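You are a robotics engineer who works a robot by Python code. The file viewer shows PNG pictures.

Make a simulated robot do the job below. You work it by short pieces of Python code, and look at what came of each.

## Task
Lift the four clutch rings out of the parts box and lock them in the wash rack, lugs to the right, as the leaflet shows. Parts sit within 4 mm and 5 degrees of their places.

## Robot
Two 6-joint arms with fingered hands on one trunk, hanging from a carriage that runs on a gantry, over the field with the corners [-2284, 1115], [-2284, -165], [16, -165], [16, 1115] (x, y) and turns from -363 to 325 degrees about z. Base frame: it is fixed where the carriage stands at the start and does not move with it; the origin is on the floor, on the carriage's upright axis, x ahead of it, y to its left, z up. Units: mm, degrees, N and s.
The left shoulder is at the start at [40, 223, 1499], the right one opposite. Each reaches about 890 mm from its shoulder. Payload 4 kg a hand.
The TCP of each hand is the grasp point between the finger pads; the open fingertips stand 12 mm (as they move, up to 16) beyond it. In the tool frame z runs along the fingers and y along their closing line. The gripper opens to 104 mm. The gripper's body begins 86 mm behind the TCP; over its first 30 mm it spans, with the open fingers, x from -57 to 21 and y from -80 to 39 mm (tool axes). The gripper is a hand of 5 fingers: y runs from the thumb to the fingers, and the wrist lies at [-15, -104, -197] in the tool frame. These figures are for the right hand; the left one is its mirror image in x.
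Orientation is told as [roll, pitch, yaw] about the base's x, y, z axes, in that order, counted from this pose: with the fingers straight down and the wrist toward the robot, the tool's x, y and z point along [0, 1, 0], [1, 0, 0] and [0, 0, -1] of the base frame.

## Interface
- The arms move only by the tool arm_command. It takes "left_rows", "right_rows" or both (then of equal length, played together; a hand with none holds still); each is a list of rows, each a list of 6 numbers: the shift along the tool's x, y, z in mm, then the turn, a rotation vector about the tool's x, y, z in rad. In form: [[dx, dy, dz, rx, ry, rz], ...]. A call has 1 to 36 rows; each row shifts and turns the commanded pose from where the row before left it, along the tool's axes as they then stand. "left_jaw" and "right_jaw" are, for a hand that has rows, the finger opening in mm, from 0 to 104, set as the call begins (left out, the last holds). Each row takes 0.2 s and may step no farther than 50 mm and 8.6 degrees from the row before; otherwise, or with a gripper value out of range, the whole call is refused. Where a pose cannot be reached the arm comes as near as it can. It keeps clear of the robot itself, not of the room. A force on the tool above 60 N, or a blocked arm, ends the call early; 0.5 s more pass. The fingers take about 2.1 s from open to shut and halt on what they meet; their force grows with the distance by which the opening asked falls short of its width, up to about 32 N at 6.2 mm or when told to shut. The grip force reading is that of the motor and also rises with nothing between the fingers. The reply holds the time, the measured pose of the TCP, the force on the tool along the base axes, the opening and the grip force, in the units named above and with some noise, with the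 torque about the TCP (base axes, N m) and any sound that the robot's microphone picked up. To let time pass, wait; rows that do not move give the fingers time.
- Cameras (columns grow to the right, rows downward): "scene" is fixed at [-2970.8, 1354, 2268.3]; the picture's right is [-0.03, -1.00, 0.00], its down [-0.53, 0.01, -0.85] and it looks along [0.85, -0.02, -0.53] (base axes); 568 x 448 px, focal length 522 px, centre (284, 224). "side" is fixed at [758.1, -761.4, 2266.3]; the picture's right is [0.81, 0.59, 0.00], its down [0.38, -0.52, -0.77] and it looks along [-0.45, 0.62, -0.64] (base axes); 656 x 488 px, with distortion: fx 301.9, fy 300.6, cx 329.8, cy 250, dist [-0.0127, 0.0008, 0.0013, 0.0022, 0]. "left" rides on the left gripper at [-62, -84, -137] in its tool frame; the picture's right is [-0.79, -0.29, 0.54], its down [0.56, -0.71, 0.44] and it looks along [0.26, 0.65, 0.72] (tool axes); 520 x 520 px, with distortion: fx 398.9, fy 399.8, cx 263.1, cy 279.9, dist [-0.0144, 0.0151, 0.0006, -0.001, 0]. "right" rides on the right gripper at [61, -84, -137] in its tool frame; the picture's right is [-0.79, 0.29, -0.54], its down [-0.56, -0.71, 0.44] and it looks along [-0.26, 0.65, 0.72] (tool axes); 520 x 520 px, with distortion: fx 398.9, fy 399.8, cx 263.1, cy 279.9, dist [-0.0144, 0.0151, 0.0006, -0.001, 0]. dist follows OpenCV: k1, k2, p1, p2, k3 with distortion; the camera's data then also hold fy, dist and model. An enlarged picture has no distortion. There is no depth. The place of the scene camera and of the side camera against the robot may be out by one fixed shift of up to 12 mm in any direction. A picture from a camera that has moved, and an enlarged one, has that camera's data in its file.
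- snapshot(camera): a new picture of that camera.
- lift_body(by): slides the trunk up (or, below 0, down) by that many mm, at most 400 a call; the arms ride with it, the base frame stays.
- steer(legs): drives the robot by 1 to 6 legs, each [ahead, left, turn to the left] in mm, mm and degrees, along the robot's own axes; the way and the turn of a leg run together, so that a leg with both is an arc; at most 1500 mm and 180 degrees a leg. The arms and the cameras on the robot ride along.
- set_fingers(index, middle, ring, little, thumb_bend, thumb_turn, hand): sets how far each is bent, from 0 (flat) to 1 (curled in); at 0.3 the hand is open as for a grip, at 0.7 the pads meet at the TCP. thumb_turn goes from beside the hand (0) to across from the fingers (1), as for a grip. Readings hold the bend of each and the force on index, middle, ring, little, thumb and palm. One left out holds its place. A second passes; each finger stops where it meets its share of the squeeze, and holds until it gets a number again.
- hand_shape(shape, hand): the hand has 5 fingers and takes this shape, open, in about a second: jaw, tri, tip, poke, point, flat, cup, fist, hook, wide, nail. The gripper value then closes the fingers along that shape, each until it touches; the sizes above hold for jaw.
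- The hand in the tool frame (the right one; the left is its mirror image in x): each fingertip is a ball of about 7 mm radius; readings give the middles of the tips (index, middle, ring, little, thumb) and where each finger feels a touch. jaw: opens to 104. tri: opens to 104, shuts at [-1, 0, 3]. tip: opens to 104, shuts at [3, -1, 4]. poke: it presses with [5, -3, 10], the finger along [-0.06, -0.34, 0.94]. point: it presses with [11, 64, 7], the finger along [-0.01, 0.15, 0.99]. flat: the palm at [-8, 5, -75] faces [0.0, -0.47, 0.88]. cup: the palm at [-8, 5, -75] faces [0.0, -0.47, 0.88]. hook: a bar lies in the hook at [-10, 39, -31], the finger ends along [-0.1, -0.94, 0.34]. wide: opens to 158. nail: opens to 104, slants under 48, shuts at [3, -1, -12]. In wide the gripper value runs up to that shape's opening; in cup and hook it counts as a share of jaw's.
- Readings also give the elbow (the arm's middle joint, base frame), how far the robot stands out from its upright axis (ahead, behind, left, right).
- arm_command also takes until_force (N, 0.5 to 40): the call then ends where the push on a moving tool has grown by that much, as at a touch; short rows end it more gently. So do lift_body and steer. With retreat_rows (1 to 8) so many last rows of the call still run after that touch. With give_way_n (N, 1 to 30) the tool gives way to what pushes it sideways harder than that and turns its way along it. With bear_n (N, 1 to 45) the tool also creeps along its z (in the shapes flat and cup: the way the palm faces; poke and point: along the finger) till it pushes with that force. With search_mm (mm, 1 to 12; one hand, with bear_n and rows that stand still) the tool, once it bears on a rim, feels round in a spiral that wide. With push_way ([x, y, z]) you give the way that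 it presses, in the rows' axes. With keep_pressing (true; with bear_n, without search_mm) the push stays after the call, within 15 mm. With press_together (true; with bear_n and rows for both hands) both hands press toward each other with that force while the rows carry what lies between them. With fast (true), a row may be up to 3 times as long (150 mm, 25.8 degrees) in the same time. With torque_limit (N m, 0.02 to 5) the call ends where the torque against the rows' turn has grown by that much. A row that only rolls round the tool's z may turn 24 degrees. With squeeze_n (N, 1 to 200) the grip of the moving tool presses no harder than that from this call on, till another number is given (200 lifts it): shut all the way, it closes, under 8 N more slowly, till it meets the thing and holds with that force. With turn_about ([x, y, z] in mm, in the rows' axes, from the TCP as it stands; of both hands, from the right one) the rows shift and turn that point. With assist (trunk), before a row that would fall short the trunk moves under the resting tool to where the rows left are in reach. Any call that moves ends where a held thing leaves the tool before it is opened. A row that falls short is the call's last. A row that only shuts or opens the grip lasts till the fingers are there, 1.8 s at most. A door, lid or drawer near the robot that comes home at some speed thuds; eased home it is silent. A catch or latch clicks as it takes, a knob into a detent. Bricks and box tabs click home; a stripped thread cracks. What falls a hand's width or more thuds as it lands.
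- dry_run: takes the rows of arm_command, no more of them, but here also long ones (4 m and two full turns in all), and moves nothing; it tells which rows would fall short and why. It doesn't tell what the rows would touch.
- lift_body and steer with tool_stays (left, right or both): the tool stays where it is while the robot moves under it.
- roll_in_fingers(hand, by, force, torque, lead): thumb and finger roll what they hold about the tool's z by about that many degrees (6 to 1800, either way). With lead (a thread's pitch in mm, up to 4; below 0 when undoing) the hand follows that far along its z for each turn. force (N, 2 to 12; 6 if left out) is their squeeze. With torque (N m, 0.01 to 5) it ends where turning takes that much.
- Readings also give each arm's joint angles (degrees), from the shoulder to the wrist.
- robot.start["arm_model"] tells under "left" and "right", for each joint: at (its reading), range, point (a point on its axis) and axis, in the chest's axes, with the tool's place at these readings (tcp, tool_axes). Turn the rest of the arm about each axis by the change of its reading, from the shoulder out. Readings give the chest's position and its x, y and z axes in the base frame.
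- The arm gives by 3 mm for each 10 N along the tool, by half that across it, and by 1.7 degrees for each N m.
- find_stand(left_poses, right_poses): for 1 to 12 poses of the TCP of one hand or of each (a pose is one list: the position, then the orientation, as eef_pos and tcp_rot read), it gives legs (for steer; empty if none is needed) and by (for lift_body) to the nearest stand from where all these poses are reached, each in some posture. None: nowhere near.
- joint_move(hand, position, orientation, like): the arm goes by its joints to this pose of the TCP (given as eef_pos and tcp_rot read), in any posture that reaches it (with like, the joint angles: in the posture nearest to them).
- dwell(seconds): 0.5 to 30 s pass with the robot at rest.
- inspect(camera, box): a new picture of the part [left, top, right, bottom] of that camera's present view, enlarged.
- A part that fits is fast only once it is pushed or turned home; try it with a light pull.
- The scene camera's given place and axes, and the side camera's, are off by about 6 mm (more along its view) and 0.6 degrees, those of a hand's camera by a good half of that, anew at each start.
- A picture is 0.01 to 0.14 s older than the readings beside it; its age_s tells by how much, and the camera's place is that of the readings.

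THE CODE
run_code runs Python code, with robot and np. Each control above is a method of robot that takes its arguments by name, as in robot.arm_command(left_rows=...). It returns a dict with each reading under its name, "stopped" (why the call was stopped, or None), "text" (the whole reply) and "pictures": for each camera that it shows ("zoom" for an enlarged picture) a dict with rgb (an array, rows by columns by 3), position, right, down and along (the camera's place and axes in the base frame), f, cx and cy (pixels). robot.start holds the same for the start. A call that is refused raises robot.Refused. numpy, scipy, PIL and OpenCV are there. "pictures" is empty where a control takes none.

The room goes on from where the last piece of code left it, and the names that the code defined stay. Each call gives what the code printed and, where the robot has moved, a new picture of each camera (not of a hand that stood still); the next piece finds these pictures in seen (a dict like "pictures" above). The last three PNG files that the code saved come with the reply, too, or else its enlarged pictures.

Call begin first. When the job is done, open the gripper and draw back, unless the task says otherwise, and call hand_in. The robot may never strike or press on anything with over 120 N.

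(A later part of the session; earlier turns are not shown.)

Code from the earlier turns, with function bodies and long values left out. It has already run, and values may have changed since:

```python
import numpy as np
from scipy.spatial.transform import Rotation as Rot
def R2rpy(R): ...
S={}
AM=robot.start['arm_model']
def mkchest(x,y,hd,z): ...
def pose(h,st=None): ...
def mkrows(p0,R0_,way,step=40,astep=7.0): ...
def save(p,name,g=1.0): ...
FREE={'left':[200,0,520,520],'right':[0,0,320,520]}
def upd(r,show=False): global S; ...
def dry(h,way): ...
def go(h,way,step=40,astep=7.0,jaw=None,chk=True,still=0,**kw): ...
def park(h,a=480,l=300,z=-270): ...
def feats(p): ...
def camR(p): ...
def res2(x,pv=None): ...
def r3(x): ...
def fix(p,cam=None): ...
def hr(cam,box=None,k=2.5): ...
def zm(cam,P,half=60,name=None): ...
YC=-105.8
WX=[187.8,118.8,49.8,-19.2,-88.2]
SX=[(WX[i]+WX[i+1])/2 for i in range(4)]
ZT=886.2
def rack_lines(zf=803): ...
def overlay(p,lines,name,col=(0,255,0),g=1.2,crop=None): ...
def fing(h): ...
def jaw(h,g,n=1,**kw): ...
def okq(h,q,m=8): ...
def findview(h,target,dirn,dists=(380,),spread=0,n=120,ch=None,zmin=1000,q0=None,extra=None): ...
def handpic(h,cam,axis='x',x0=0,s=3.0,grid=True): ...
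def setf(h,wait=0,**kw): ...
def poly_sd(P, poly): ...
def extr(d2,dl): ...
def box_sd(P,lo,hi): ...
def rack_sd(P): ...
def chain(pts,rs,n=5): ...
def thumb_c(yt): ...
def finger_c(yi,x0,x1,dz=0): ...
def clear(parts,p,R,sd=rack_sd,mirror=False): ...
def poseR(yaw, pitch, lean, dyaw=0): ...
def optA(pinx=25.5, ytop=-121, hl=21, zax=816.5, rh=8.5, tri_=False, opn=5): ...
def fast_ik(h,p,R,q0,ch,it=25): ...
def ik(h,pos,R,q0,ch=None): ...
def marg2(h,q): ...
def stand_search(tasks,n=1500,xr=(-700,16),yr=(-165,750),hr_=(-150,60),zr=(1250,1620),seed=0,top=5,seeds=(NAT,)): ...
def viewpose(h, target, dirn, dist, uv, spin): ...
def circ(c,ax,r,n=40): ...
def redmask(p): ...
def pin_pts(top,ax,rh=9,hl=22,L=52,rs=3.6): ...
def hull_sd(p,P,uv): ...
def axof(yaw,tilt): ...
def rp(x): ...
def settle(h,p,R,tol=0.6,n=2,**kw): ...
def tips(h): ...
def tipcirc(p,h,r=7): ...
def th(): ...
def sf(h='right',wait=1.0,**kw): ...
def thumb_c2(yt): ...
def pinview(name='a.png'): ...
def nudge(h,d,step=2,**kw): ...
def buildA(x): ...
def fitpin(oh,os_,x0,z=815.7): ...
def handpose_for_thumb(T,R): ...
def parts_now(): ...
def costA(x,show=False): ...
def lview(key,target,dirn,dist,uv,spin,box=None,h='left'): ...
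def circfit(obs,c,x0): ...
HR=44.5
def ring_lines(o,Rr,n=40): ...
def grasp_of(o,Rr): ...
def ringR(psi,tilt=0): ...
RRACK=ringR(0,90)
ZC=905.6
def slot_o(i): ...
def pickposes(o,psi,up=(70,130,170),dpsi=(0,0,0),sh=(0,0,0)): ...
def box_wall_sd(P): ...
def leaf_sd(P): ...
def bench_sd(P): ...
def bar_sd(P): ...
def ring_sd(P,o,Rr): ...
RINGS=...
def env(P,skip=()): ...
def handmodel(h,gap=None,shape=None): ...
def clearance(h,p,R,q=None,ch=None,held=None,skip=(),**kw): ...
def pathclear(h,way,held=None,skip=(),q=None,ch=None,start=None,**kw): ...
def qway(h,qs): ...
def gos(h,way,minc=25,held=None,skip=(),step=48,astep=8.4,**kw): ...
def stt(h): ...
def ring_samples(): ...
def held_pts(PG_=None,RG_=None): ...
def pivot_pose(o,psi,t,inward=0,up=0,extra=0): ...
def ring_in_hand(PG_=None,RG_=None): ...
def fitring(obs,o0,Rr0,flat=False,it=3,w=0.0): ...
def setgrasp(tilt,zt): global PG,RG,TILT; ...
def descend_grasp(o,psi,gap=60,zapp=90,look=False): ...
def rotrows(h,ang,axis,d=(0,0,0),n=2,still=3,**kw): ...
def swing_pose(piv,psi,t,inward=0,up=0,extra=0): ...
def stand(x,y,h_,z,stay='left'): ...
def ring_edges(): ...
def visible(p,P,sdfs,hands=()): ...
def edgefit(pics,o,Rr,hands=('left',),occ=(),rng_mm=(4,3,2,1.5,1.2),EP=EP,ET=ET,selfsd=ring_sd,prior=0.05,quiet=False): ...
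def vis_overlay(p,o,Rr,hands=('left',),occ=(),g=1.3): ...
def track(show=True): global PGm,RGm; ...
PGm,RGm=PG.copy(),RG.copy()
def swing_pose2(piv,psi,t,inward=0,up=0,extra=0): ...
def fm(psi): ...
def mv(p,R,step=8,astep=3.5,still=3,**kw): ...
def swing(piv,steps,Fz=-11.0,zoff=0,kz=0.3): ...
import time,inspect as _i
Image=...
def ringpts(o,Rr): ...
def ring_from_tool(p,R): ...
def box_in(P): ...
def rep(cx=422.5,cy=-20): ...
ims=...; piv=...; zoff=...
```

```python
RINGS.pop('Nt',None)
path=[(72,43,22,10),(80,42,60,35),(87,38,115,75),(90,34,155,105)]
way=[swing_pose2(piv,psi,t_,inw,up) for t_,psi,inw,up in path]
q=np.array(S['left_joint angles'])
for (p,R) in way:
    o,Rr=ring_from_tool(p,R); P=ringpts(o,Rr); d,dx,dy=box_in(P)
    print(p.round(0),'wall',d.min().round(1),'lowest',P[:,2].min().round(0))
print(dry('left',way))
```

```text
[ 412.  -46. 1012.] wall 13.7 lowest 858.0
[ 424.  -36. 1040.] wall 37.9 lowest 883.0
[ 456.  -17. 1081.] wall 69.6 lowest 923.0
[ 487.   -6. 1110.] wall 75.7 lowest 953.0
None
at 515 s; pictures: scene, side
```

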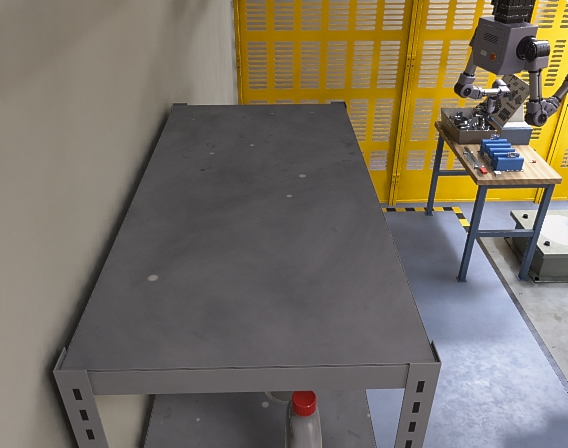

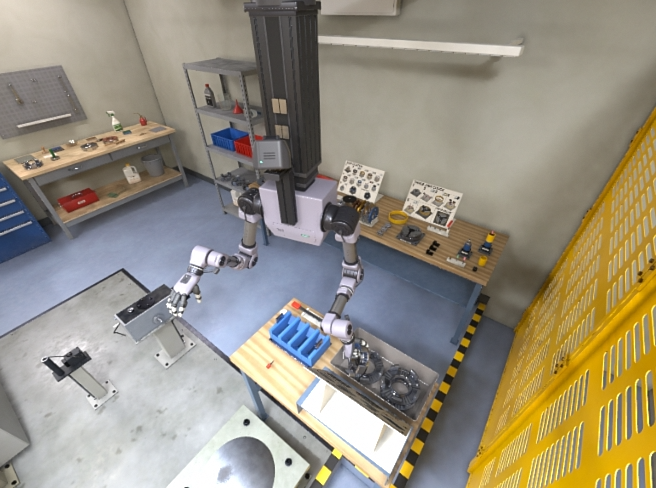

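```python
q=np.array(S['left_joint angles'])
for (p,R) in way:
    q,e=ik('left',p,R,q); print(q.round(0),round(e,1),round(marg2('left',q),1))
pc=pathclear('left',way); print(pc)
assert pc[1]>0 and pc[0][0]>10
upd(robot.arm_command(left_rows=mkrows(*pose('left'),way,14,3.5)+[[0.]*6]*3)); print(S['stopped']); fm(34)
im=track(); Image.fromarray(np.asarray(im)).save('/tmp/sw0.png'); print(S['left_joint angles'])
```

```text
[-13.   0.   0.  99. -23. -99. -63.] 0.0 12.3
[ -12.   -0.    0.   99.  -32. -102.  -66.] 0.0 11.6
[ -14.    3.    0.  103.  -36. -104.  -71.] 0.0 10.7
[ -17.    8.    0.  107.  -35. -105.  -75.] 0.0 9.7
((86.1, 'box', [10.0, 45.0, -36.0], [412.0, -46.0, 1004.0]), 9.7, 0.0)
None
   Fz -19.5 Fe -0.0 Ft -0.0 M -0.06 ff [23.8 22.7 24.1]
edgefit n 115 inlier 0.8
in hand [74.67  2.01 13.67] rot [-4.7  2.3  3.1] tip z (idx,mid,thumb) [14.1 15.   7.6] tilt 91.7 edge [495.34  11.85 947.79]
[-17.0, 8.2, 0.0, 107.8, -34.5, -105.7, -75.0]
at 519 s; pictures: scene, left, side, sw0.png
```

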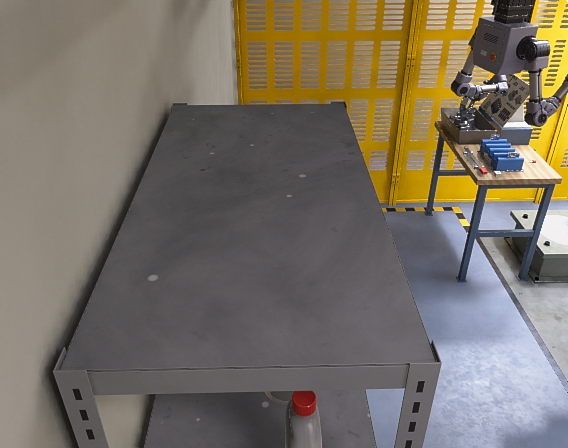

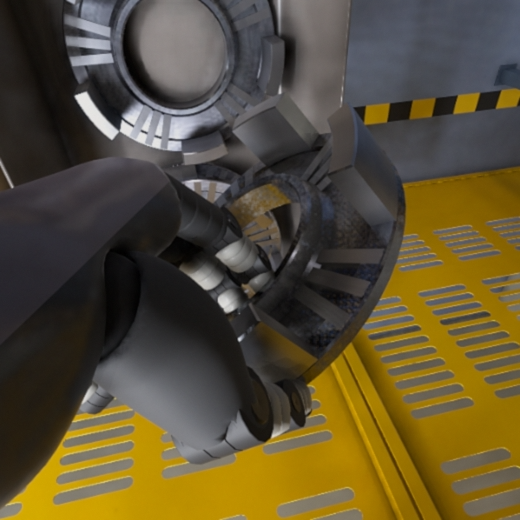

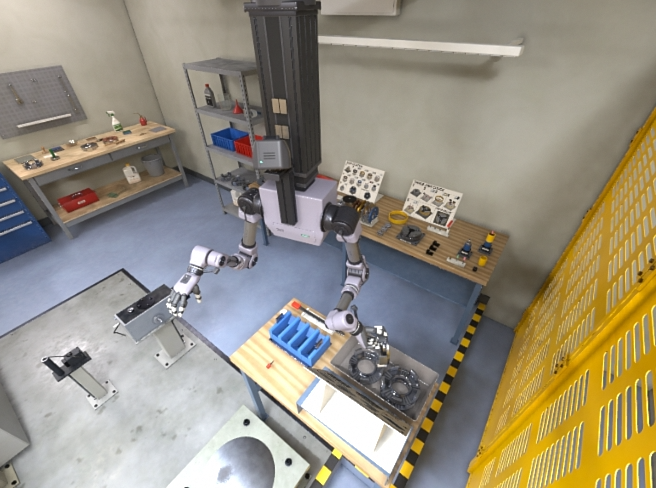

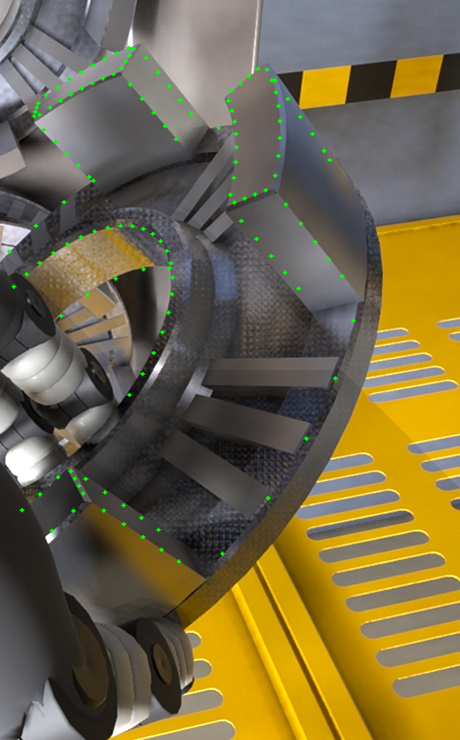

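```python
def place_pose(i,dz=0,dx=0,dy=0,Rr=None):
    Rr=RRACK if Rr is None else Rr
    return slot_o(i)+[dx,dy,dz]+Rr@PGm, Rr@RGm
p,R=place_pose(0); print(p,R2rpy(R))
poses=[place_pose(0,140),place_pose(0,0),(p+[-70,0,0],R),(p+[-90,0,120],R)]
qc=np.array(S['left_joint angles'])
t0=time.time()
res=stand_search([('left',poses)],n=500,xr=(-700,-100),yr=(50,500),hr_=(-130,-70),zr=(1350,1620),seeds=(qc,),top=4)
for m,s_,qs in res: print(round(m,1),s_.round(0),[q.round(0).tolist() for q in qs[0][:2]])
print(time.time()-t0)
for s_ in [(-485,204,-101,1592),(-217,243,-108.8,1562),(-217,243,-108.8,1450),(-400,250,-100,1500)]:
    ch=mkchest(*s_); q=qc
    for p_,R_ in poses[:2]:
        q,e=fast_ik('left',p_,R_,q,ch); print(s_,q.round(0),round(e,1),round(marg2('left',q),1))
print(AM['left']['range'])
```

```text
[ 161.88 -103.79  980.27] [  17.42   79.38 -167.46]
40.2 [-649.   97.  -80. 1505.] [[-23.0, 62.0, 0.0, 91.0, 15.0, -62.0, -81.0], [-3.0, 38.0, 0.0, 60.0, -6.0, -46.0, -94.0]]
39.9 [-662.  123.  -81. 1485.] [[-22.0, 66.0, 0.0, 90.0, 19.0, -63.0, -82.0], [-1.0, 40.0, 0.0, 60.0, -2.0, -48.0, -96.0]]
39.5 [-682.  109.  -79. 1466.] [[-16.0, 65.0, 0.0, 88.0, 20.0, -64.0, -89.0], [2.0, 41.0, 0.0, 60.0, -0.0, -48.0, -101.0]]
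38.4 [-603.  138.  -85. 1540.] [[-24.0, 56.0, 0.0, 92.0, 8.0, -66.0, -77.0], [-5.0, 34.0, 0.0, 58.0, -12.0, -46.0, -85.0]]
7.671993970870972
(-485, 204, -101, 1592) [-40.  52.   0.  99.   3. -73. -54.] 0.0 26.3
(-485, 204, -101, 1592) [-17.  30.   0.  62. -18. -53. -63.] 0.0 41.6
(-217, 243, -108.8, 1562) [ -21.    8.    0.  114.  -35. -101.  -77.] 0.0 13.7
(-217, 243, -108.8, 1562) [-17.   5.   0.  85. -38. -80. -63.] 0.0 16.7
(-217, 243, -108.8, 1450) [ -16.   12.    0.  131.  -36. -115.  -89.] 27.2 0.0
(-217, 243, -108.8, 1450) [-21.   7.   0. 109. -36. -97. -74.] 0.0 18.1
(-400, 250, -100, 1500) [-28.  49.   0. 117.   3. -98. -63.] 0.2 16.5
(-400, 250, -100, 1500) [-18.  27.   0.  89. -17. -78. -72.] 0.0 37.1
[[-66.0, 170.0], [-23.0, 147.0], [0.0, 0.0], [2.0, 144.0], [-164.0, 164.0], [-115.0, 115.0], [-172.0, 172.0]]
at 519 s; pictures: none, as the robot has not moved
```

```python
stand(-485,204,-101,1592,stay=None); print(S['stopped'],pose('left')[0])
upd(robot.dwell(seconds=0.5)); fm(0)
im=track(); Image.fromarray(np.asarray(im)).save('/tmp/sw0.png'); print(S['left_joint angles'])
```

```text
base [-482.5, 200.8, -100.8] [-485.1, 202.6, 1592.4]
None [ -59.1  -88.6 1139.3]
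   Fz -19.9 Fe 0.1 Ft 0.1 M -0.04 ff [24.  22.3 23.8]
edgefit n 119 inlier 0.8
in hand [73.42  1.79 12.81] rot [-4.5  1.7  3.1] tip z (idx,mid,thumb) [12.9 13.7  7. ] tilt 91.7 edge [-44.28 -76.44 978.17]
[-16.9, 8.0, 0.0, 107.5, -35.1, -105.8, -75.2]
at 524 s; pictures: scene, right, left, side, sw0.png
```

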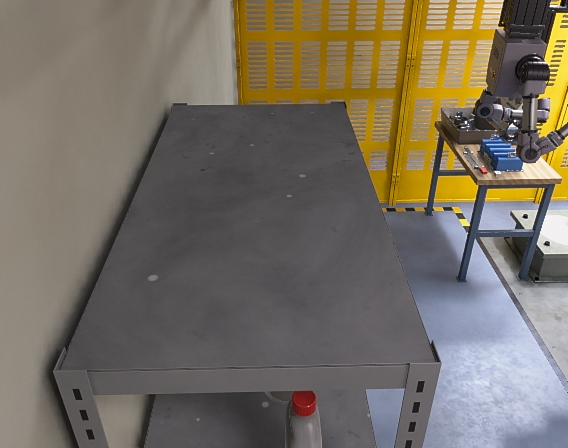

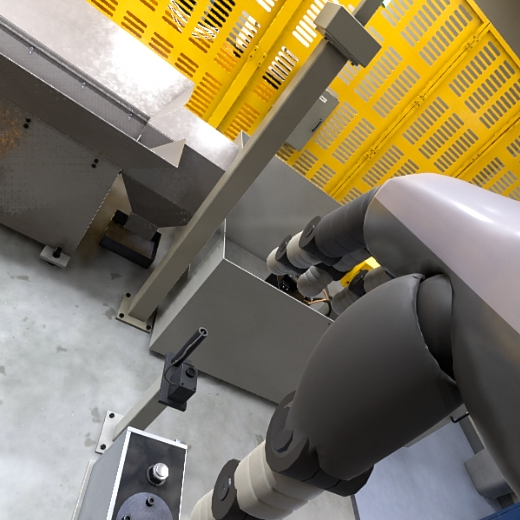

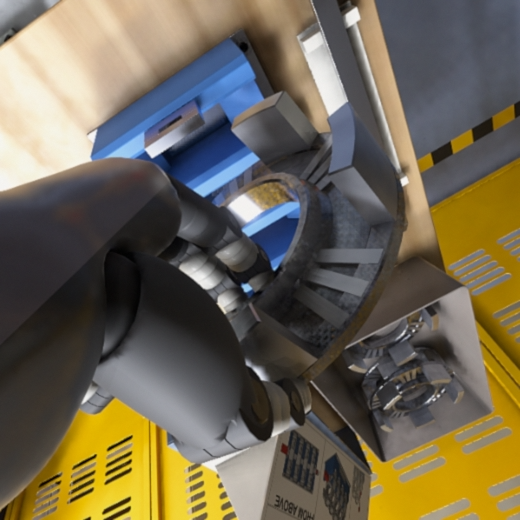

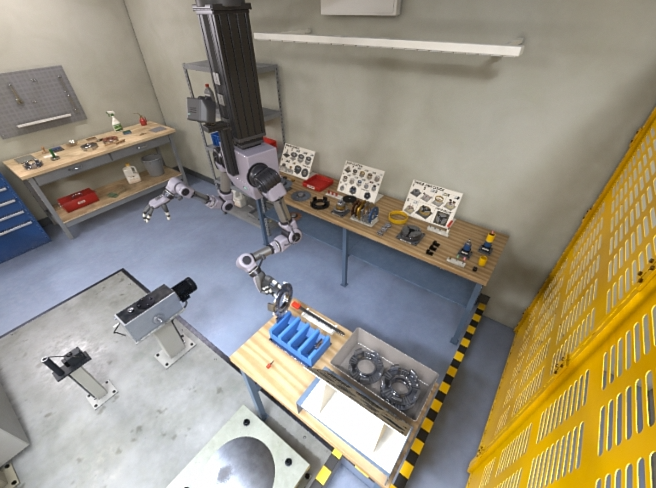

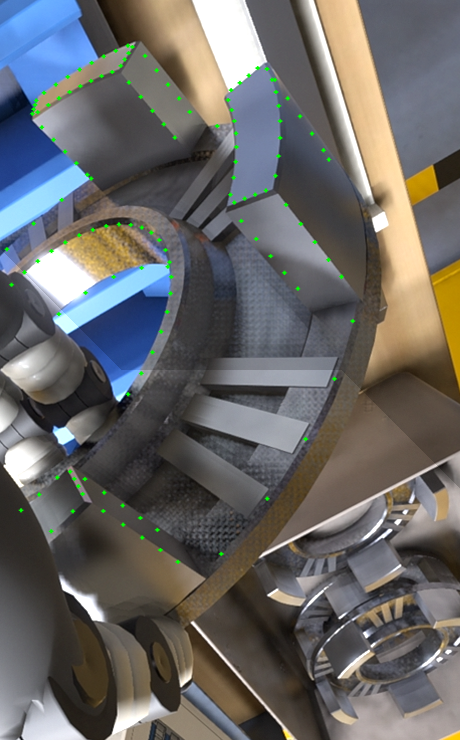

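```python
print(FREE)
p,R=place_pose(0,125)
print(pathclear('left',[(p,R)],held=held_pts(PGm,RGm)))
go('left',(p,R),step=14,astep=2,still=3); fm(0)
im=track(); o,Rr=ring_in_hand(PGm,RGm); print(o-slot_o(0),np.degrees(Rot.from_matrix(Rr@RRACK.T).as_rotvec()))
z=hr('left',[80,0,520,440],2.0)
save(z,'/tmp/a.png')
```

```text
{'left': [200, 0, 520, 520], 'right': [0, 0, 320, 520]}
((22.1, 'rack', [-8.0, 156.0, 38.0], [163.0, -104.0, 1104.0]), 10.7, 0.0)
   Fz -19.8 Fe 0.4 Ft -0.0 M -0.02 ff [23.3 23.1 24.4]
edgefit n 119 inlier 0.76
in hand [74.55  2.97 14.07] rot [-5.2  0.8  3.8] tip z (idx,mid,thumb) [13.6 14.6  9. ] tilt 89.2 edge [ 175.1  -104.56  943.35]
[  0.8   -0.11 125.93] [0.88 0.81 0.9 ]
at 529 s; pictures: scene, left, side, a.png
```

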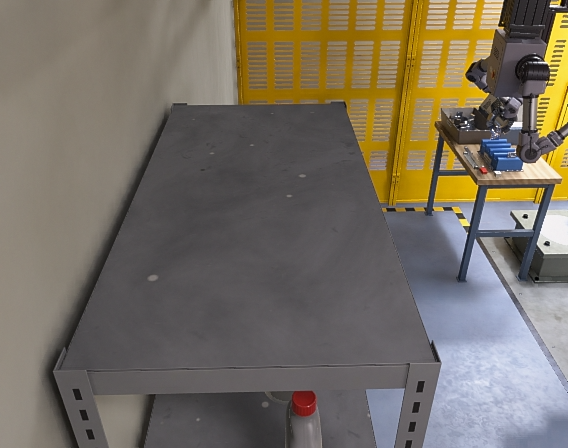

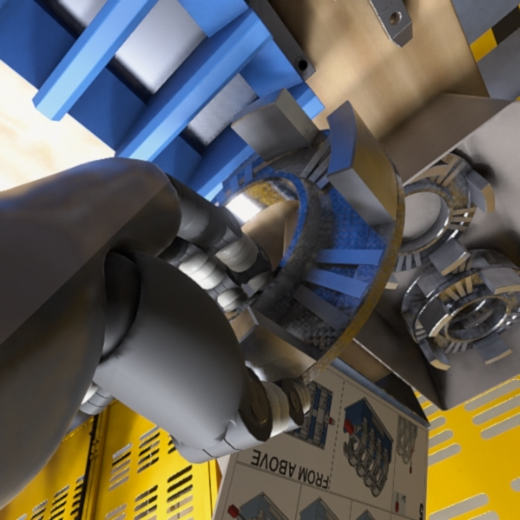

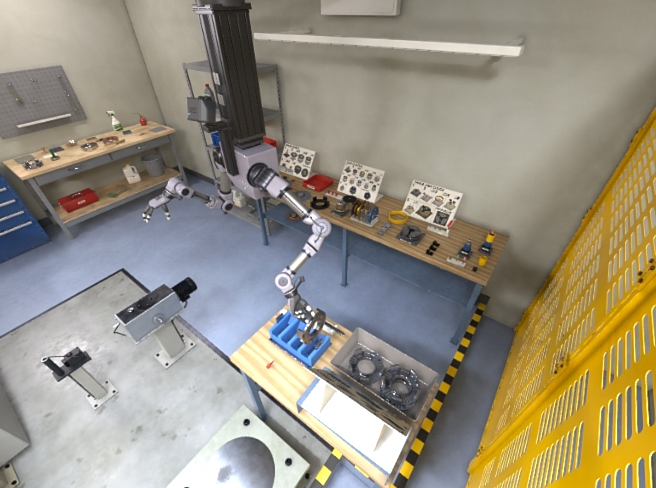

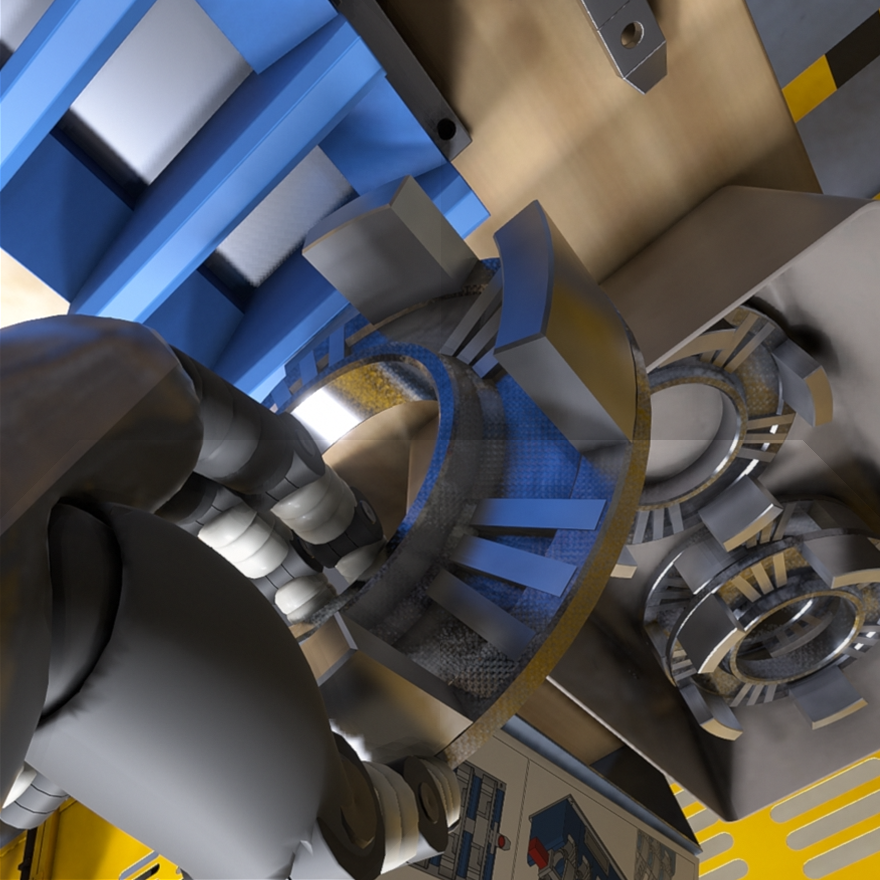

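```python
z=hr('left',[0,0,360,240],2.6)
overlay(z,rack_lines(806),'/tmp/a.png')
print(pose('left'),ring_in_hand(PGm,RGm)[0]-slot_o(0))
```

```text
(array([ 163.3, -104.3, 1106.3]), array([[-0.07, -0.17,  0.98],
       [-1.  , -0.04, -0.08],
       [ 0.05, -0.98, -0.17]])) [  0.8   -0.11 125.93]
at 529 s; pictures: a.png
```

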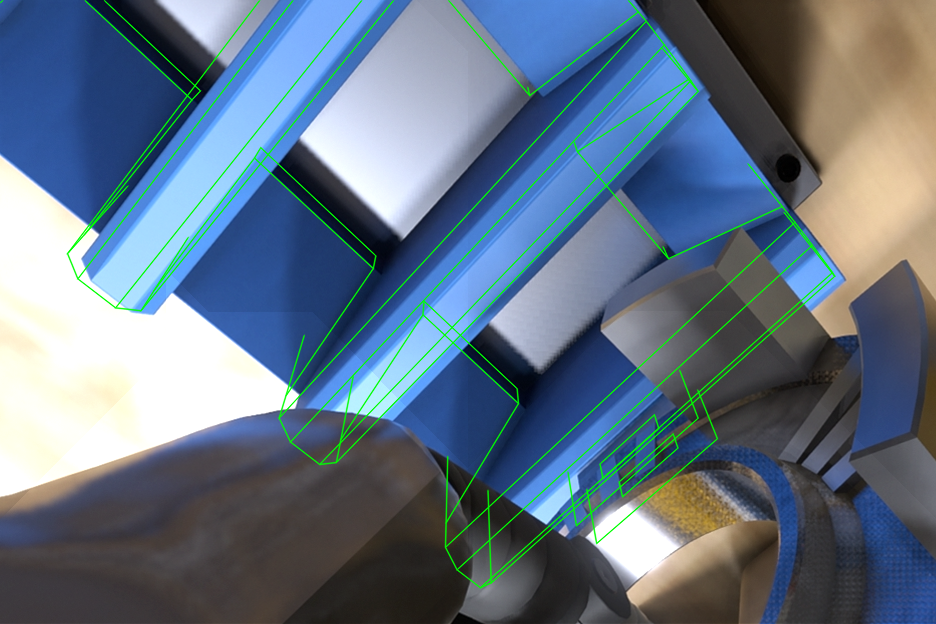

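```python
def lines2EP(L,ds=3.0):
    P=[];T=[]
    for l in L:
        l=np.array(l,float)
        for a,b in zip(l[:-1],l[1:]):
            n=np.linalg.norm(b-a); k=max(1,int(n/ds))
            for s_ in (np.arange(k)+.5)/k: P.append(a+(b-a)*s_); T.append((b-a)/n)
    return np.array(P),np.array(T)
RC=np.array([WX[2],YC,ZT])
def rack_top_lines():
    L=[]
    for x in WX:
        for y in (YC-80,YC+80): L.append([(x-11,y,ZT-18),(x-11,y,ZT-9),(x-5.5,y,ZT),(x+5.5,y,ZT),(x+11,y,ZT-9),(x+11,y,ZT-18)])
        for dx,z in [(-11,ZT-9),(-5.5,ZT),(5.5,ZT),(11,ZT-9)]:
            if x in (WX[0],WX[4]) and abs(dx)<6:
                L.append([(x+dx,YC-80,z),(x+dx,YC-28,z)]); L.append([(x+dx,YC+28,z),(x+dx,YC+80,z)])
            else: L.append([(x+dx,YC-80,z),(x+dx,YC+80,z)])
    return L
REP,RET=lines2EP(rack_top_lines(),3.0); REP=REP-RC
def rack_local_sd(X,o,Rr): return rack_sd((X-o)@Rr+RC)
def rackfit(pics,d0=(0,0,0),rng=(3,2,1.5,1.2),hands=('left',),occ=None,prior=0.15):
    occ=[lambda X,o=o,R=R:ring_sd(X,o,R) for o,R in list(RINGS.values())]+(occ or [])
    return edgefit(pics,RC+np.array(d0,float),np.eye(3),hands=hands,occ=occ,rng_mm=rng,EP=REP,ET=RET,selfsd=rack_local_sd,prior=prior)
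def rack_overlay(z,o,Rr,name): return overlay(z,[(np.array(l,float)-RC)@Rr.T+o for l in rack_top_lines()],name)
d0=(z['right']*12+z['down']*5)/z['f']*225; print(d0)
oh,Rh=ring_in_hand(PGm,RGm)
ok_,Rk=rackfit([z],d0,occ=[lambda X:ring_sd(X,oh,Rh)]); print(ok_-RC,np.degrees(Rot.from_matrix(Rk).as_rotvec()))
print('slot0 shift',Rk@(np.array([SX[0],YC,ZT])-RC)+ok_-[SX[0],YC,ZT])
rack_overlay(z,ok_,Rk,'/tmp/a.png'); print(ZT)
```

```text
[2.21 1.34 1.12]
edgefit n 387 inlier 0.99
[3.15 2.09 1.04] [-0.15 -0.06 -0.03]
slot0 shift [3.15 2.03 1.14]
886.2
at 529 s; pictures: a.png
```

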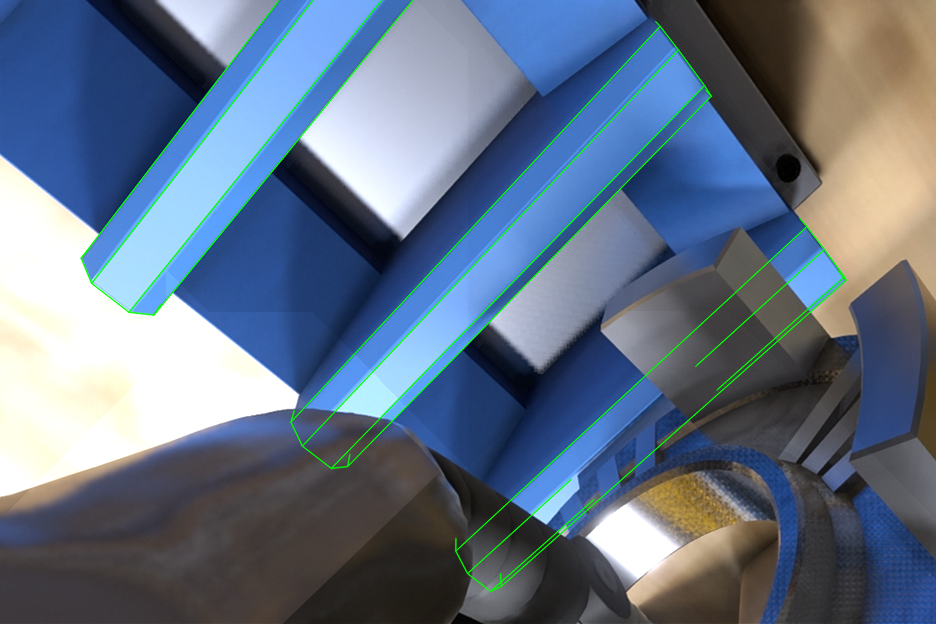

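```python
DR=np.array([3.15,2.09,1.04])
def relpose(i,show=None,box=(0,0,445,440),k=2.3):
    global PGm,RGm,DR
    z=hr('left',list(box),k); 
    o,Rr=edgefit([z],*ring_in_hand(PGm,RGm),occ=[lambda X:rack_sd(X-DR)],quiet=False); t,Rt=pose('left'); PGm=Rr.T@(t-o); RGm=Rr.T@Rt
    ok_,Rk=rackfit([z],DR,occ=[lambda X:ring_sd(X,o,Rr)],prior=0.25)
    c=np.array([SX[i],YC,ZT]); DR=Rk@(c-RC)+ok_-c
    mid=o+Rr[:,2]*HR/2
    dp=Rk.T@(mid-ok_)+RC-[SX[i],YC,ZC]; dr=np.degrees(Rot.from_matrix(Rk.T@Rr@RRACK.T).as_rotvec())
    print('DR',DR.round(1),'rackrot',np.degrees(Rot.from_matrix(Rk).as_rotvec()).round(1),'| ring mid off',dp.round(1),'rot',dr.round(1),'| PGm',PGm.round(1))
    if show:
        z2=dict(z); z2['rgb']=vis_overlay(z,o,Rr,occ=[lambda X:rack_sd(X-DR)],g=1.0); overlay(z2,[(np.array(l,float)-RC)@Rk.T+ok_ for l in rack_top_lines()],show,col=(255,255,0))
    return dp,dr
def ring_to(i,dz,dx=0,dy=0,rot=(0,0,0),step=8,**kw):
    Rr=Rot.from_rotvec(np.radians(rot)).as_matrix()@RRACK; mid=np.array([SX[i]+dx,YC+dy,ZC+dz])+DR
    p,R=mid-Rr[:,2]*HR/2+Rr@PGm,Rr@RGm
    upd(robot.arm_command(left_rows=mkrows(*pose('left'),[(p,R)],step,2)+[[0.]*6]*3,**kw))
    print('stopped',S['stopped'],'F',np.round(S['left_mean force'] if 'left_mean force' in S else S['left_contact_force'],1),'M',S['left_moment'],'ff',np.array(S['left_finger forces'])[[0,1,4]])
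ring_to(0,78,until_force=6); dp,dr=relpose(0,'/tmp/a.png')
```

```text
stopped None F [ -0.3  -0.  -20.1] M [0.06, 0.0, -0.05] ff [22.8 23.5 24.1]
edgefit n 118 inlier 0.79
edgefit n 316 inlier 0.98
DR [ 4.   1.3 -0. ] rackrot [ 0.3  0.1 -0. ] | ring mid off [ 0.  1. 77.] rot [0.2 0.2 0.1] | PGm [76.   4.7 15. ]
at 532 s; pictures: scene, left, side, a.png
```

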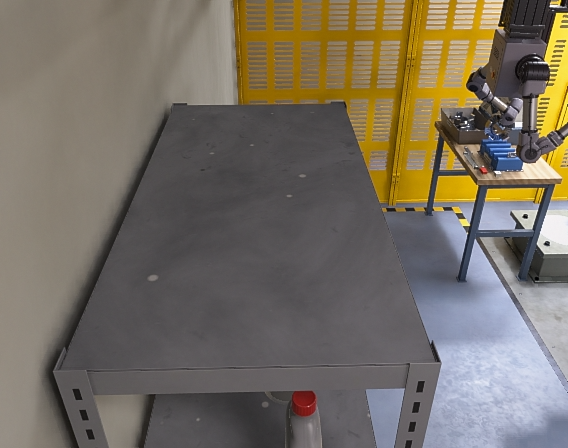

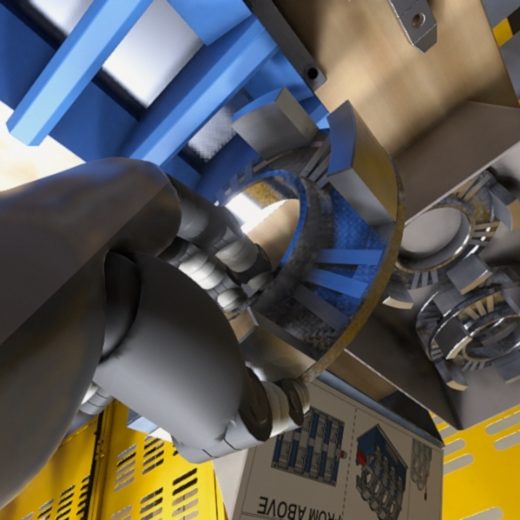

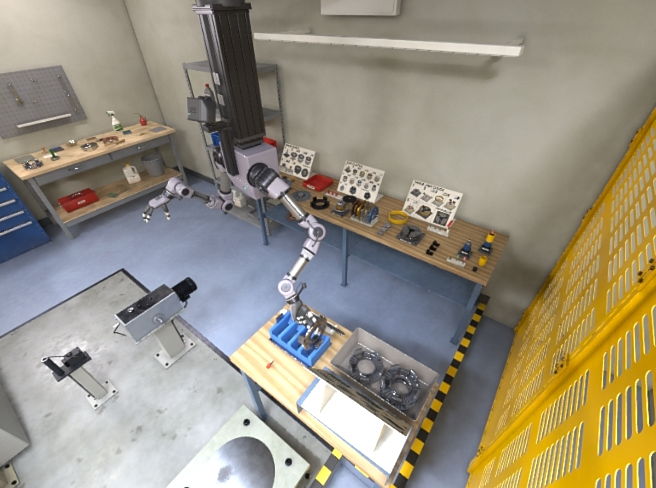

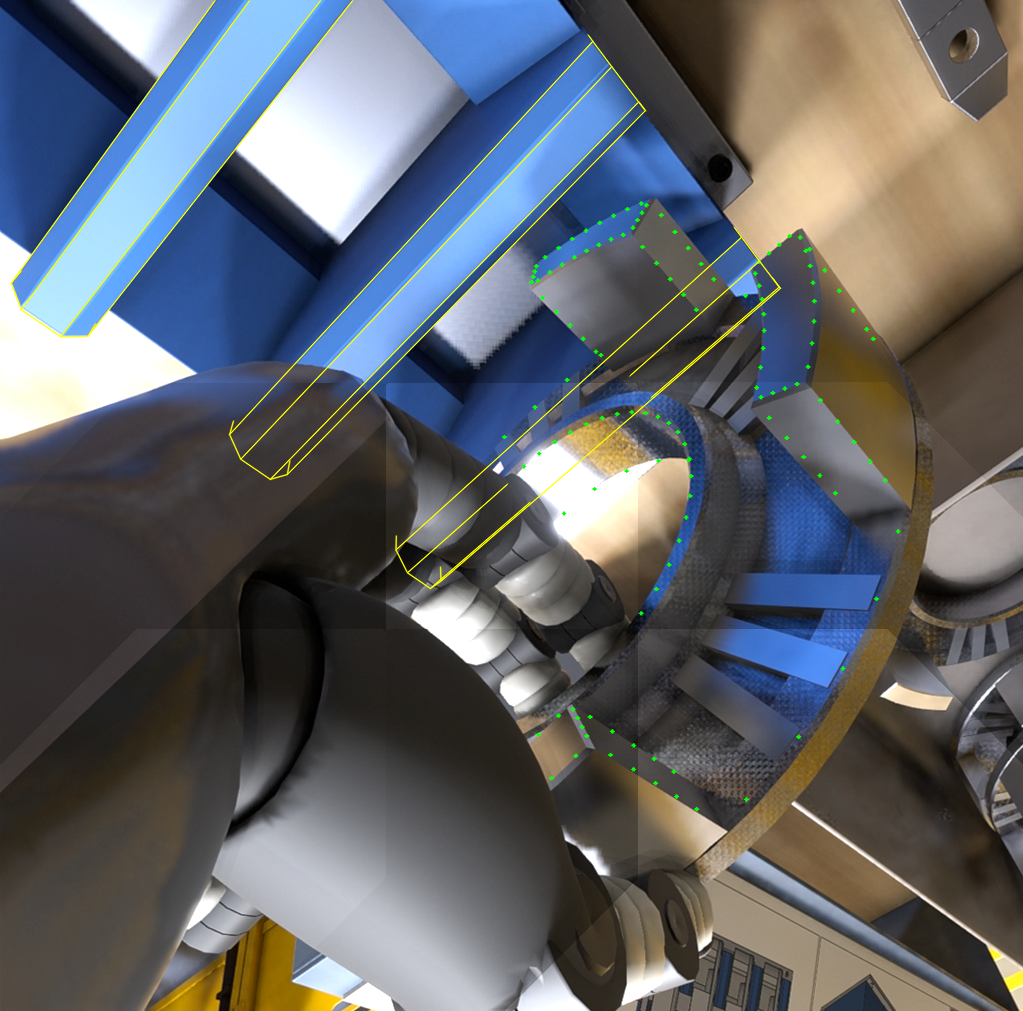

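```python
def ring_step(d,rot=(0,0,0),step=5,**kw):
    p,R=pose('left'); o,Rr=ring_in_hand(PGm,RGm); mid=o+Rr[:,2]*HR/2; Q=Rot.from_rotvec(np.radians(rot)).as_matrix()
    upd(robot.arm_command(left_rows=mkrows(p,R,[(mid+np.array(d,float)+Q@(p-mid),Q@R)],step,1.5)+[[0.]*6]*3,**kw))
    print('stopped',S['stopped'],'F',np.round(S['left_mean force'] if 'left_mean force' in S else S['left_contact_force'],1),'M',S['left_moment'],'ff',np.array(S['left_finger forces'])[[0,1,4]],'moved',(pose('left')[0]-p).round(1))
ring_step([0,-1,-42],until_force=5); dp,dr=relpose(0,'/tmp/a.png',k=1.9)
```

```text
stopped None F [  0.2   0.  -19.8] M [0.1, 0.05, -0.01] ff [22.9 23.5 24.1] moved [ -1.2  -1.4 -42.7]
edgefit n 112 inlier 0.82
edgefit n 250 inlier 0.94
DR [2.7 1.5 1.2] rackrot [ 0.   0.1 -0. ] | ring mid off [-0.3 -0.2 35.2] rot [ 0.2  0.3 -0.2] | PGm [74.   3.6 14.5]
at 535 s; pictures: scene, left, side, a.png
```

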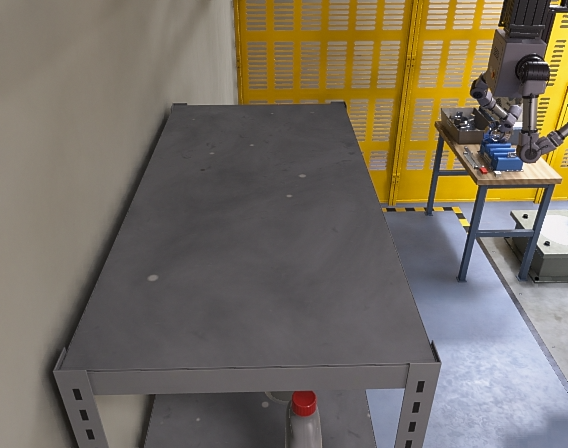

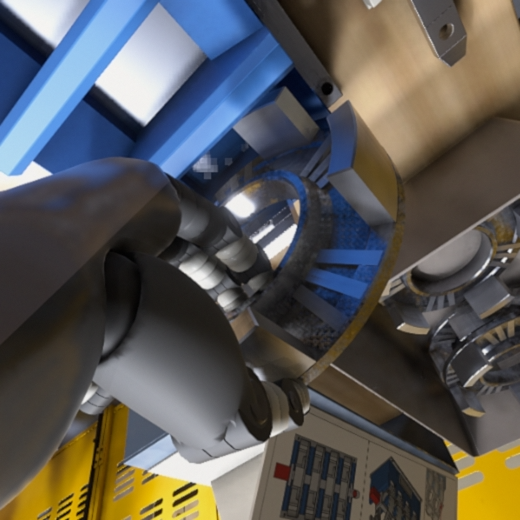

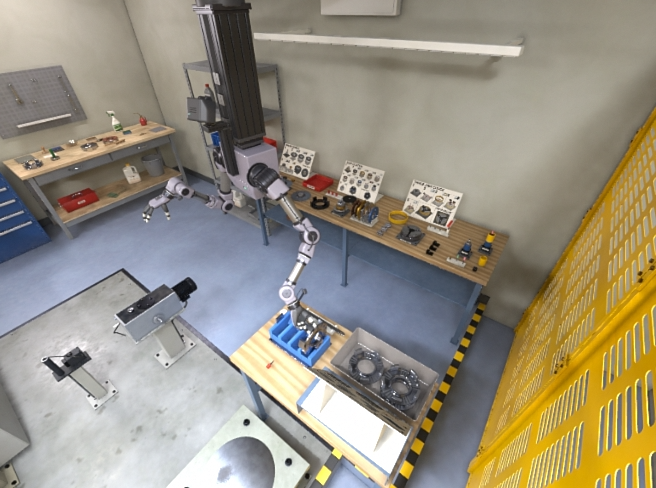

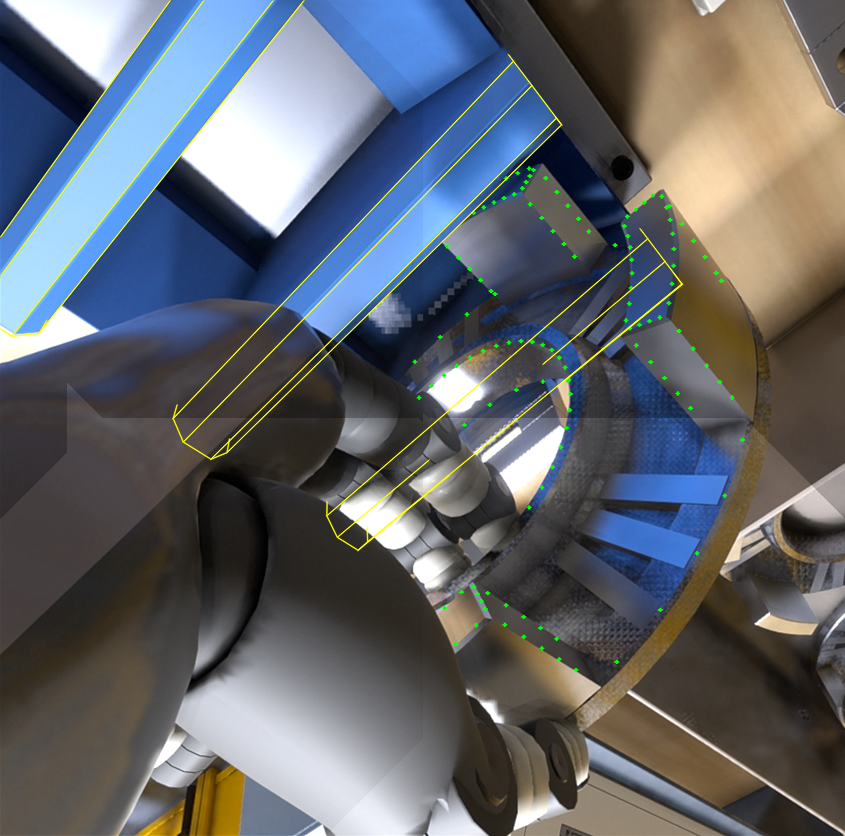

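```python
p,R=pose('left'); print(clearance('left',p+[0,0,-45],R,np.array(S['left_joint angles'])))
ring_step([0.3,0,-27],until_force=5)
if not S['stopped']:
    ring_step([0,0,-12],step=1.5,until_force=6)
dp,dr=relpose(0,'/tmp/a.png',k=1.9)
```

```text
(21.7, 'rack', [-8.0, 26.0, 4.0])
stopped None F [  0.2  -0.3 -19.4] M [0.08, 0.01, -0.02] ff [22.8 23.3 24.1] moved [  1.8   0.2 -25.6]
STOPPED stopped in row 8 (left hand): the force on the tool changed by as much as was asked; the commanded pose now lies on the row's line, as far along as the tool got
  >> stopped in row 8 (left hand): the force on the tool changed by as much as was asked; the commanded pose now lies on the row's line, as far along as the tool got
stopped stopped in row 8 (left hand): the force on the tool changed by as much as was asked; the commanded pose now lies on the row's line, as far along as the tool got F [ -0.2   0.7 -17.8] M [0.11, -0.01, 0.01] ff [22.8 23.  25.4] moved [-1.1  1.4 -8.8]
edgefit n 97 inlier 0.75
edgefit n 222 inlier 0.9
DR [3.2 1.  0.8] rackrot [-0.3 -0.1 -0.1] | ring mid off [-1.2  0.5  0.7] rot [ 0.3  0.5 -0.3] | PGm [74.5  4.6 13.5]
at 539 s; pictures: scene, left, side, a.png
```

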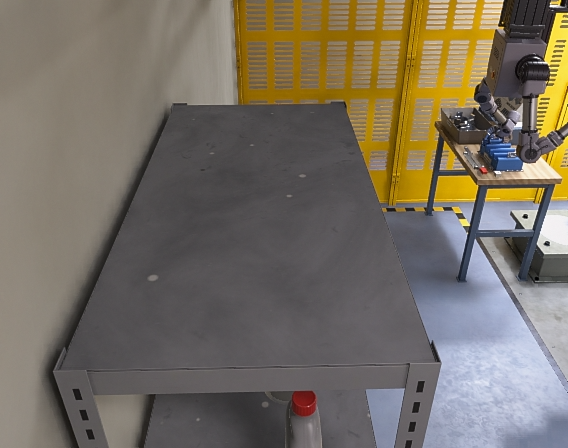

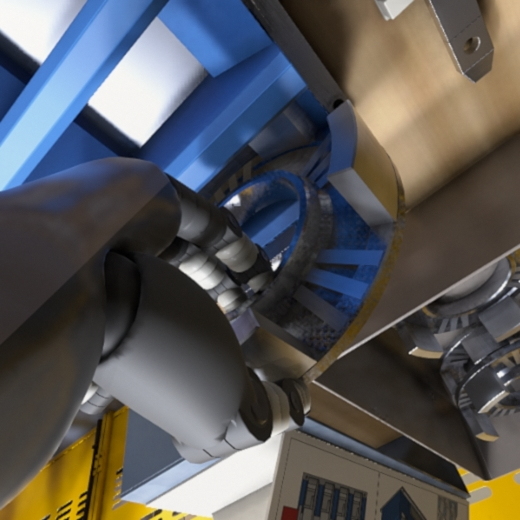

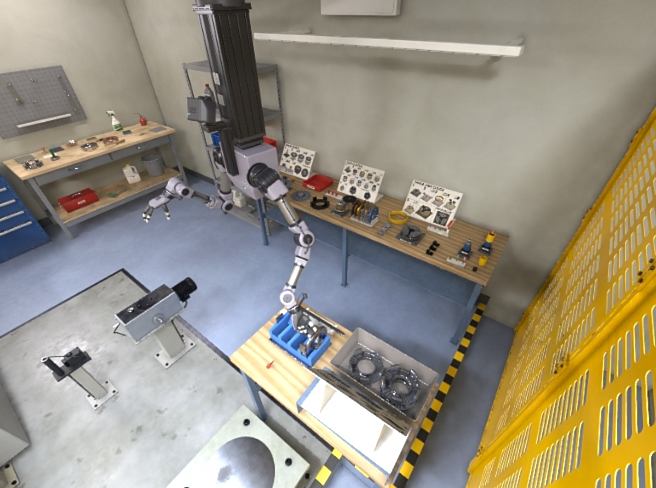

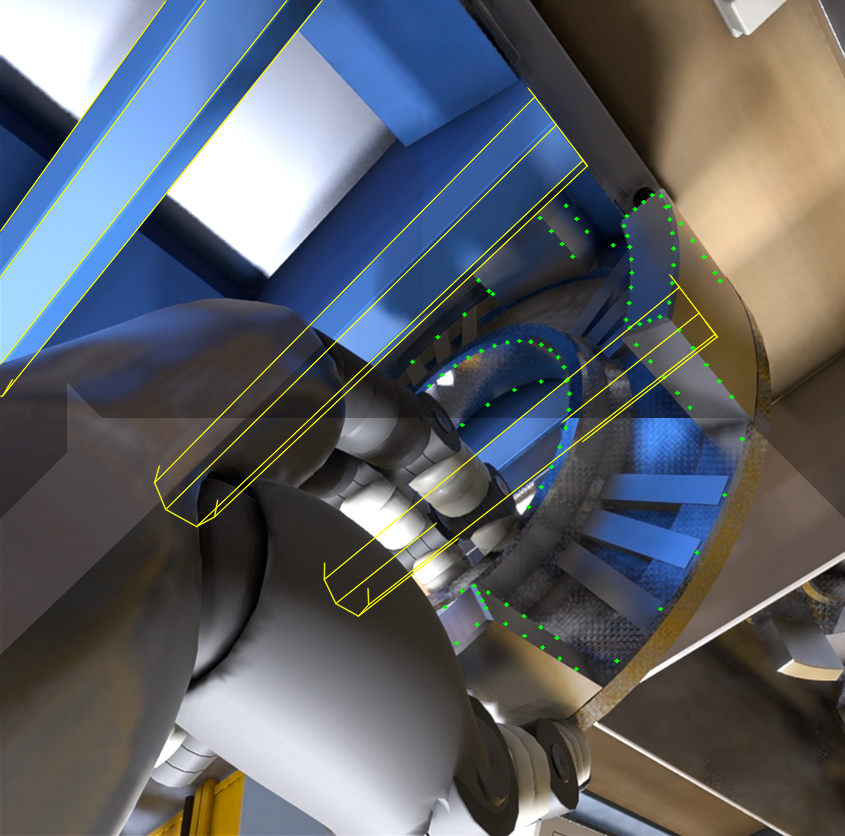

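```python
for k in range(5):
    ring_step([0.2,0,-2.5],step=1.25)
    if S['left_mean force'][2]>-4: break
dp,dr=relpose(0,None,k=1.9); print(S['left_fingertips'])
```

```text
stopped None F [-0.8  4.3 -9.1] M [0.12, 0.09, 0.04] ff [19.  20.2 29.2] moved [ 0.4 -1.2 -1.3]
stopped None F [-0.6  3.9 -5.7] M [0.19, 0.06, -0.02] ff [18.1 19.3 29.9] moved [ 1.1  0.7 -0.1]
stopped None F [-0.7  4.8 -2.8] M [0.05, 0.0, 0.02] ff [17.3 18.5 31.8] moved [ 1.4 -0.4 -1.2]
edgefit n 96 inlier 0.73
edgefit n 212 inlier 0.9
DR [3. 1. 1.] rackrot [-0.2  0.2 -0.1] | ring mid off [-1.1  0.9  2. ] rot [ 1.   2.3 -1.9] | PGm [70.7  4.5 13.2]
[[-7.8, 30.5, 3.8], [10.3, 30.8, 5.6], [27.1, -3.4, -65.4], [43.0, -6.9, -70.1], [1.0, -23.9, 1.9]]
at 543 s; pictures: scene, left, side, 880_zoom.png, 881_zoom.png, 882_zoom.png
```

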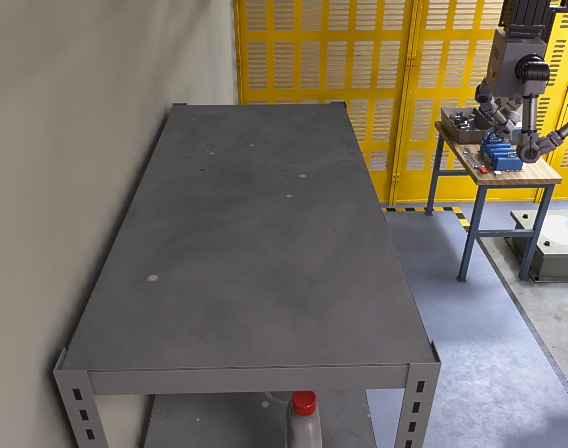

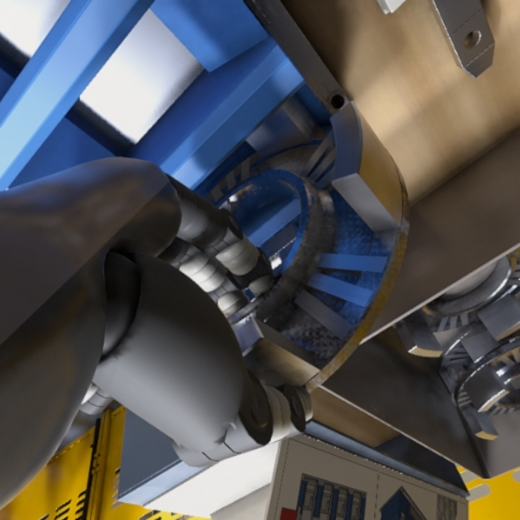

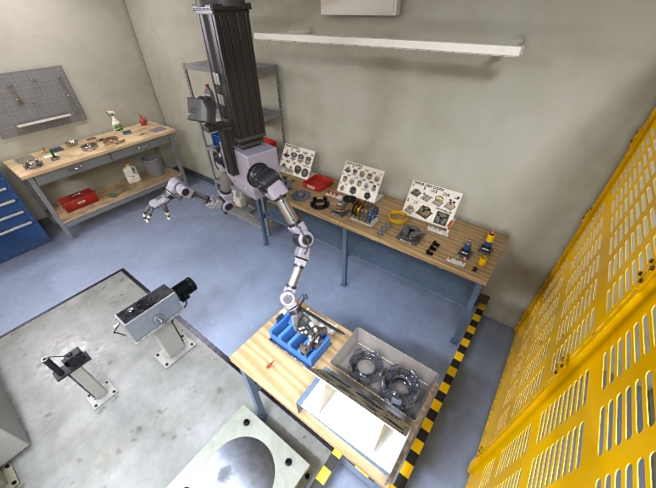

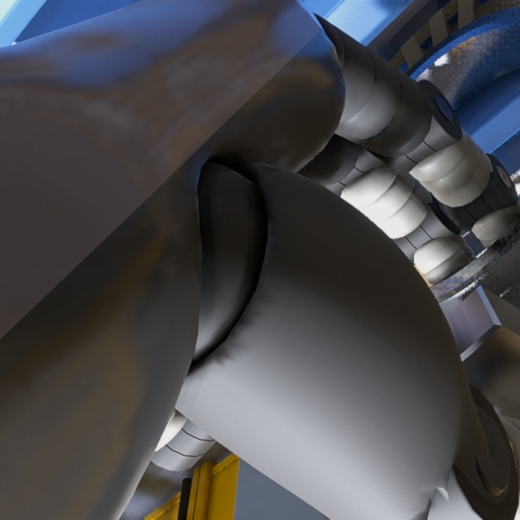

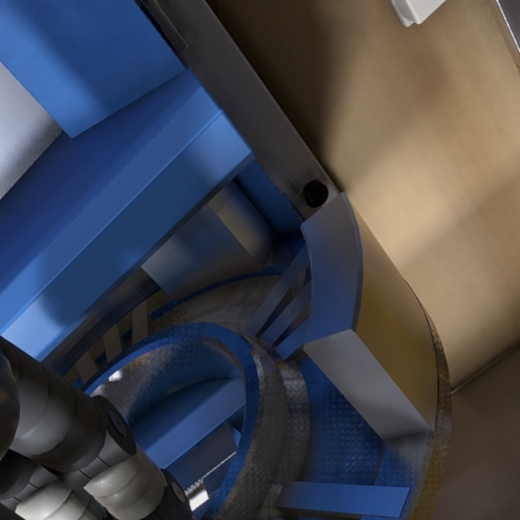

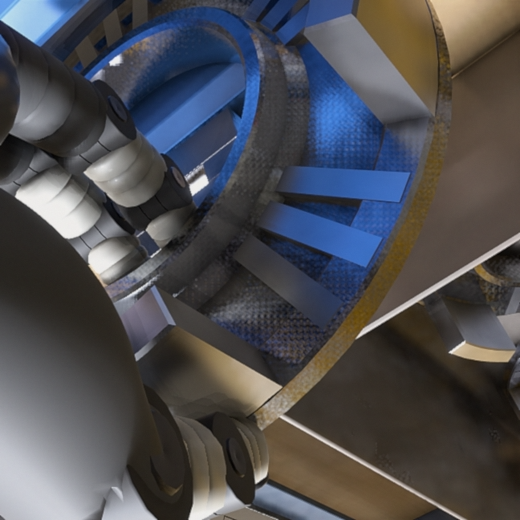

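```python
upd(robot.arm_command(left_rows=[[0.]*6]*6,left_jaw=58)); print(S['left_mean force'],S['left_finger forces'],S['left_fingertips'])
dp,dr=relpose(0,'/tmp/a.png',k=1.9)
o,Rr=ring_in_hand(PGm,RGm); print((tips('left')-o)@Rr)
```

```text
[-0.87, 0.61, -1.78] [0.1, 0.8, 0.0, 0.0, 0.0, 0.0] [[-9.2, 35.4, 4.1], [10.8, 35.8, 4.2], [26.2, -7.6, -54.6], [42.1, -9.3, -63.0], [-0.2, -36.6, 3.1]]
edgefit n 100 inlier 0.68
edgefit n 214 inlier 0.89
DR [3.  1.4 1.2] rackrot [-0.3  0.   0.1] | ring mid off [-1.7  0.7  1.5] rot [ 0.6  1.3 -1.2] | PGm [72.7  2.2 13.4]
[[ 36.48   8.94  13.07]
 [ 37.45 -10.99  14.5 ]
 [ 88.57 -18.95  68.36]
 [ 92.36 -33.98  77.63]
 [108.52   4.31   5.68]]
at 547 s; pictures: scene, left, side, a.png
```

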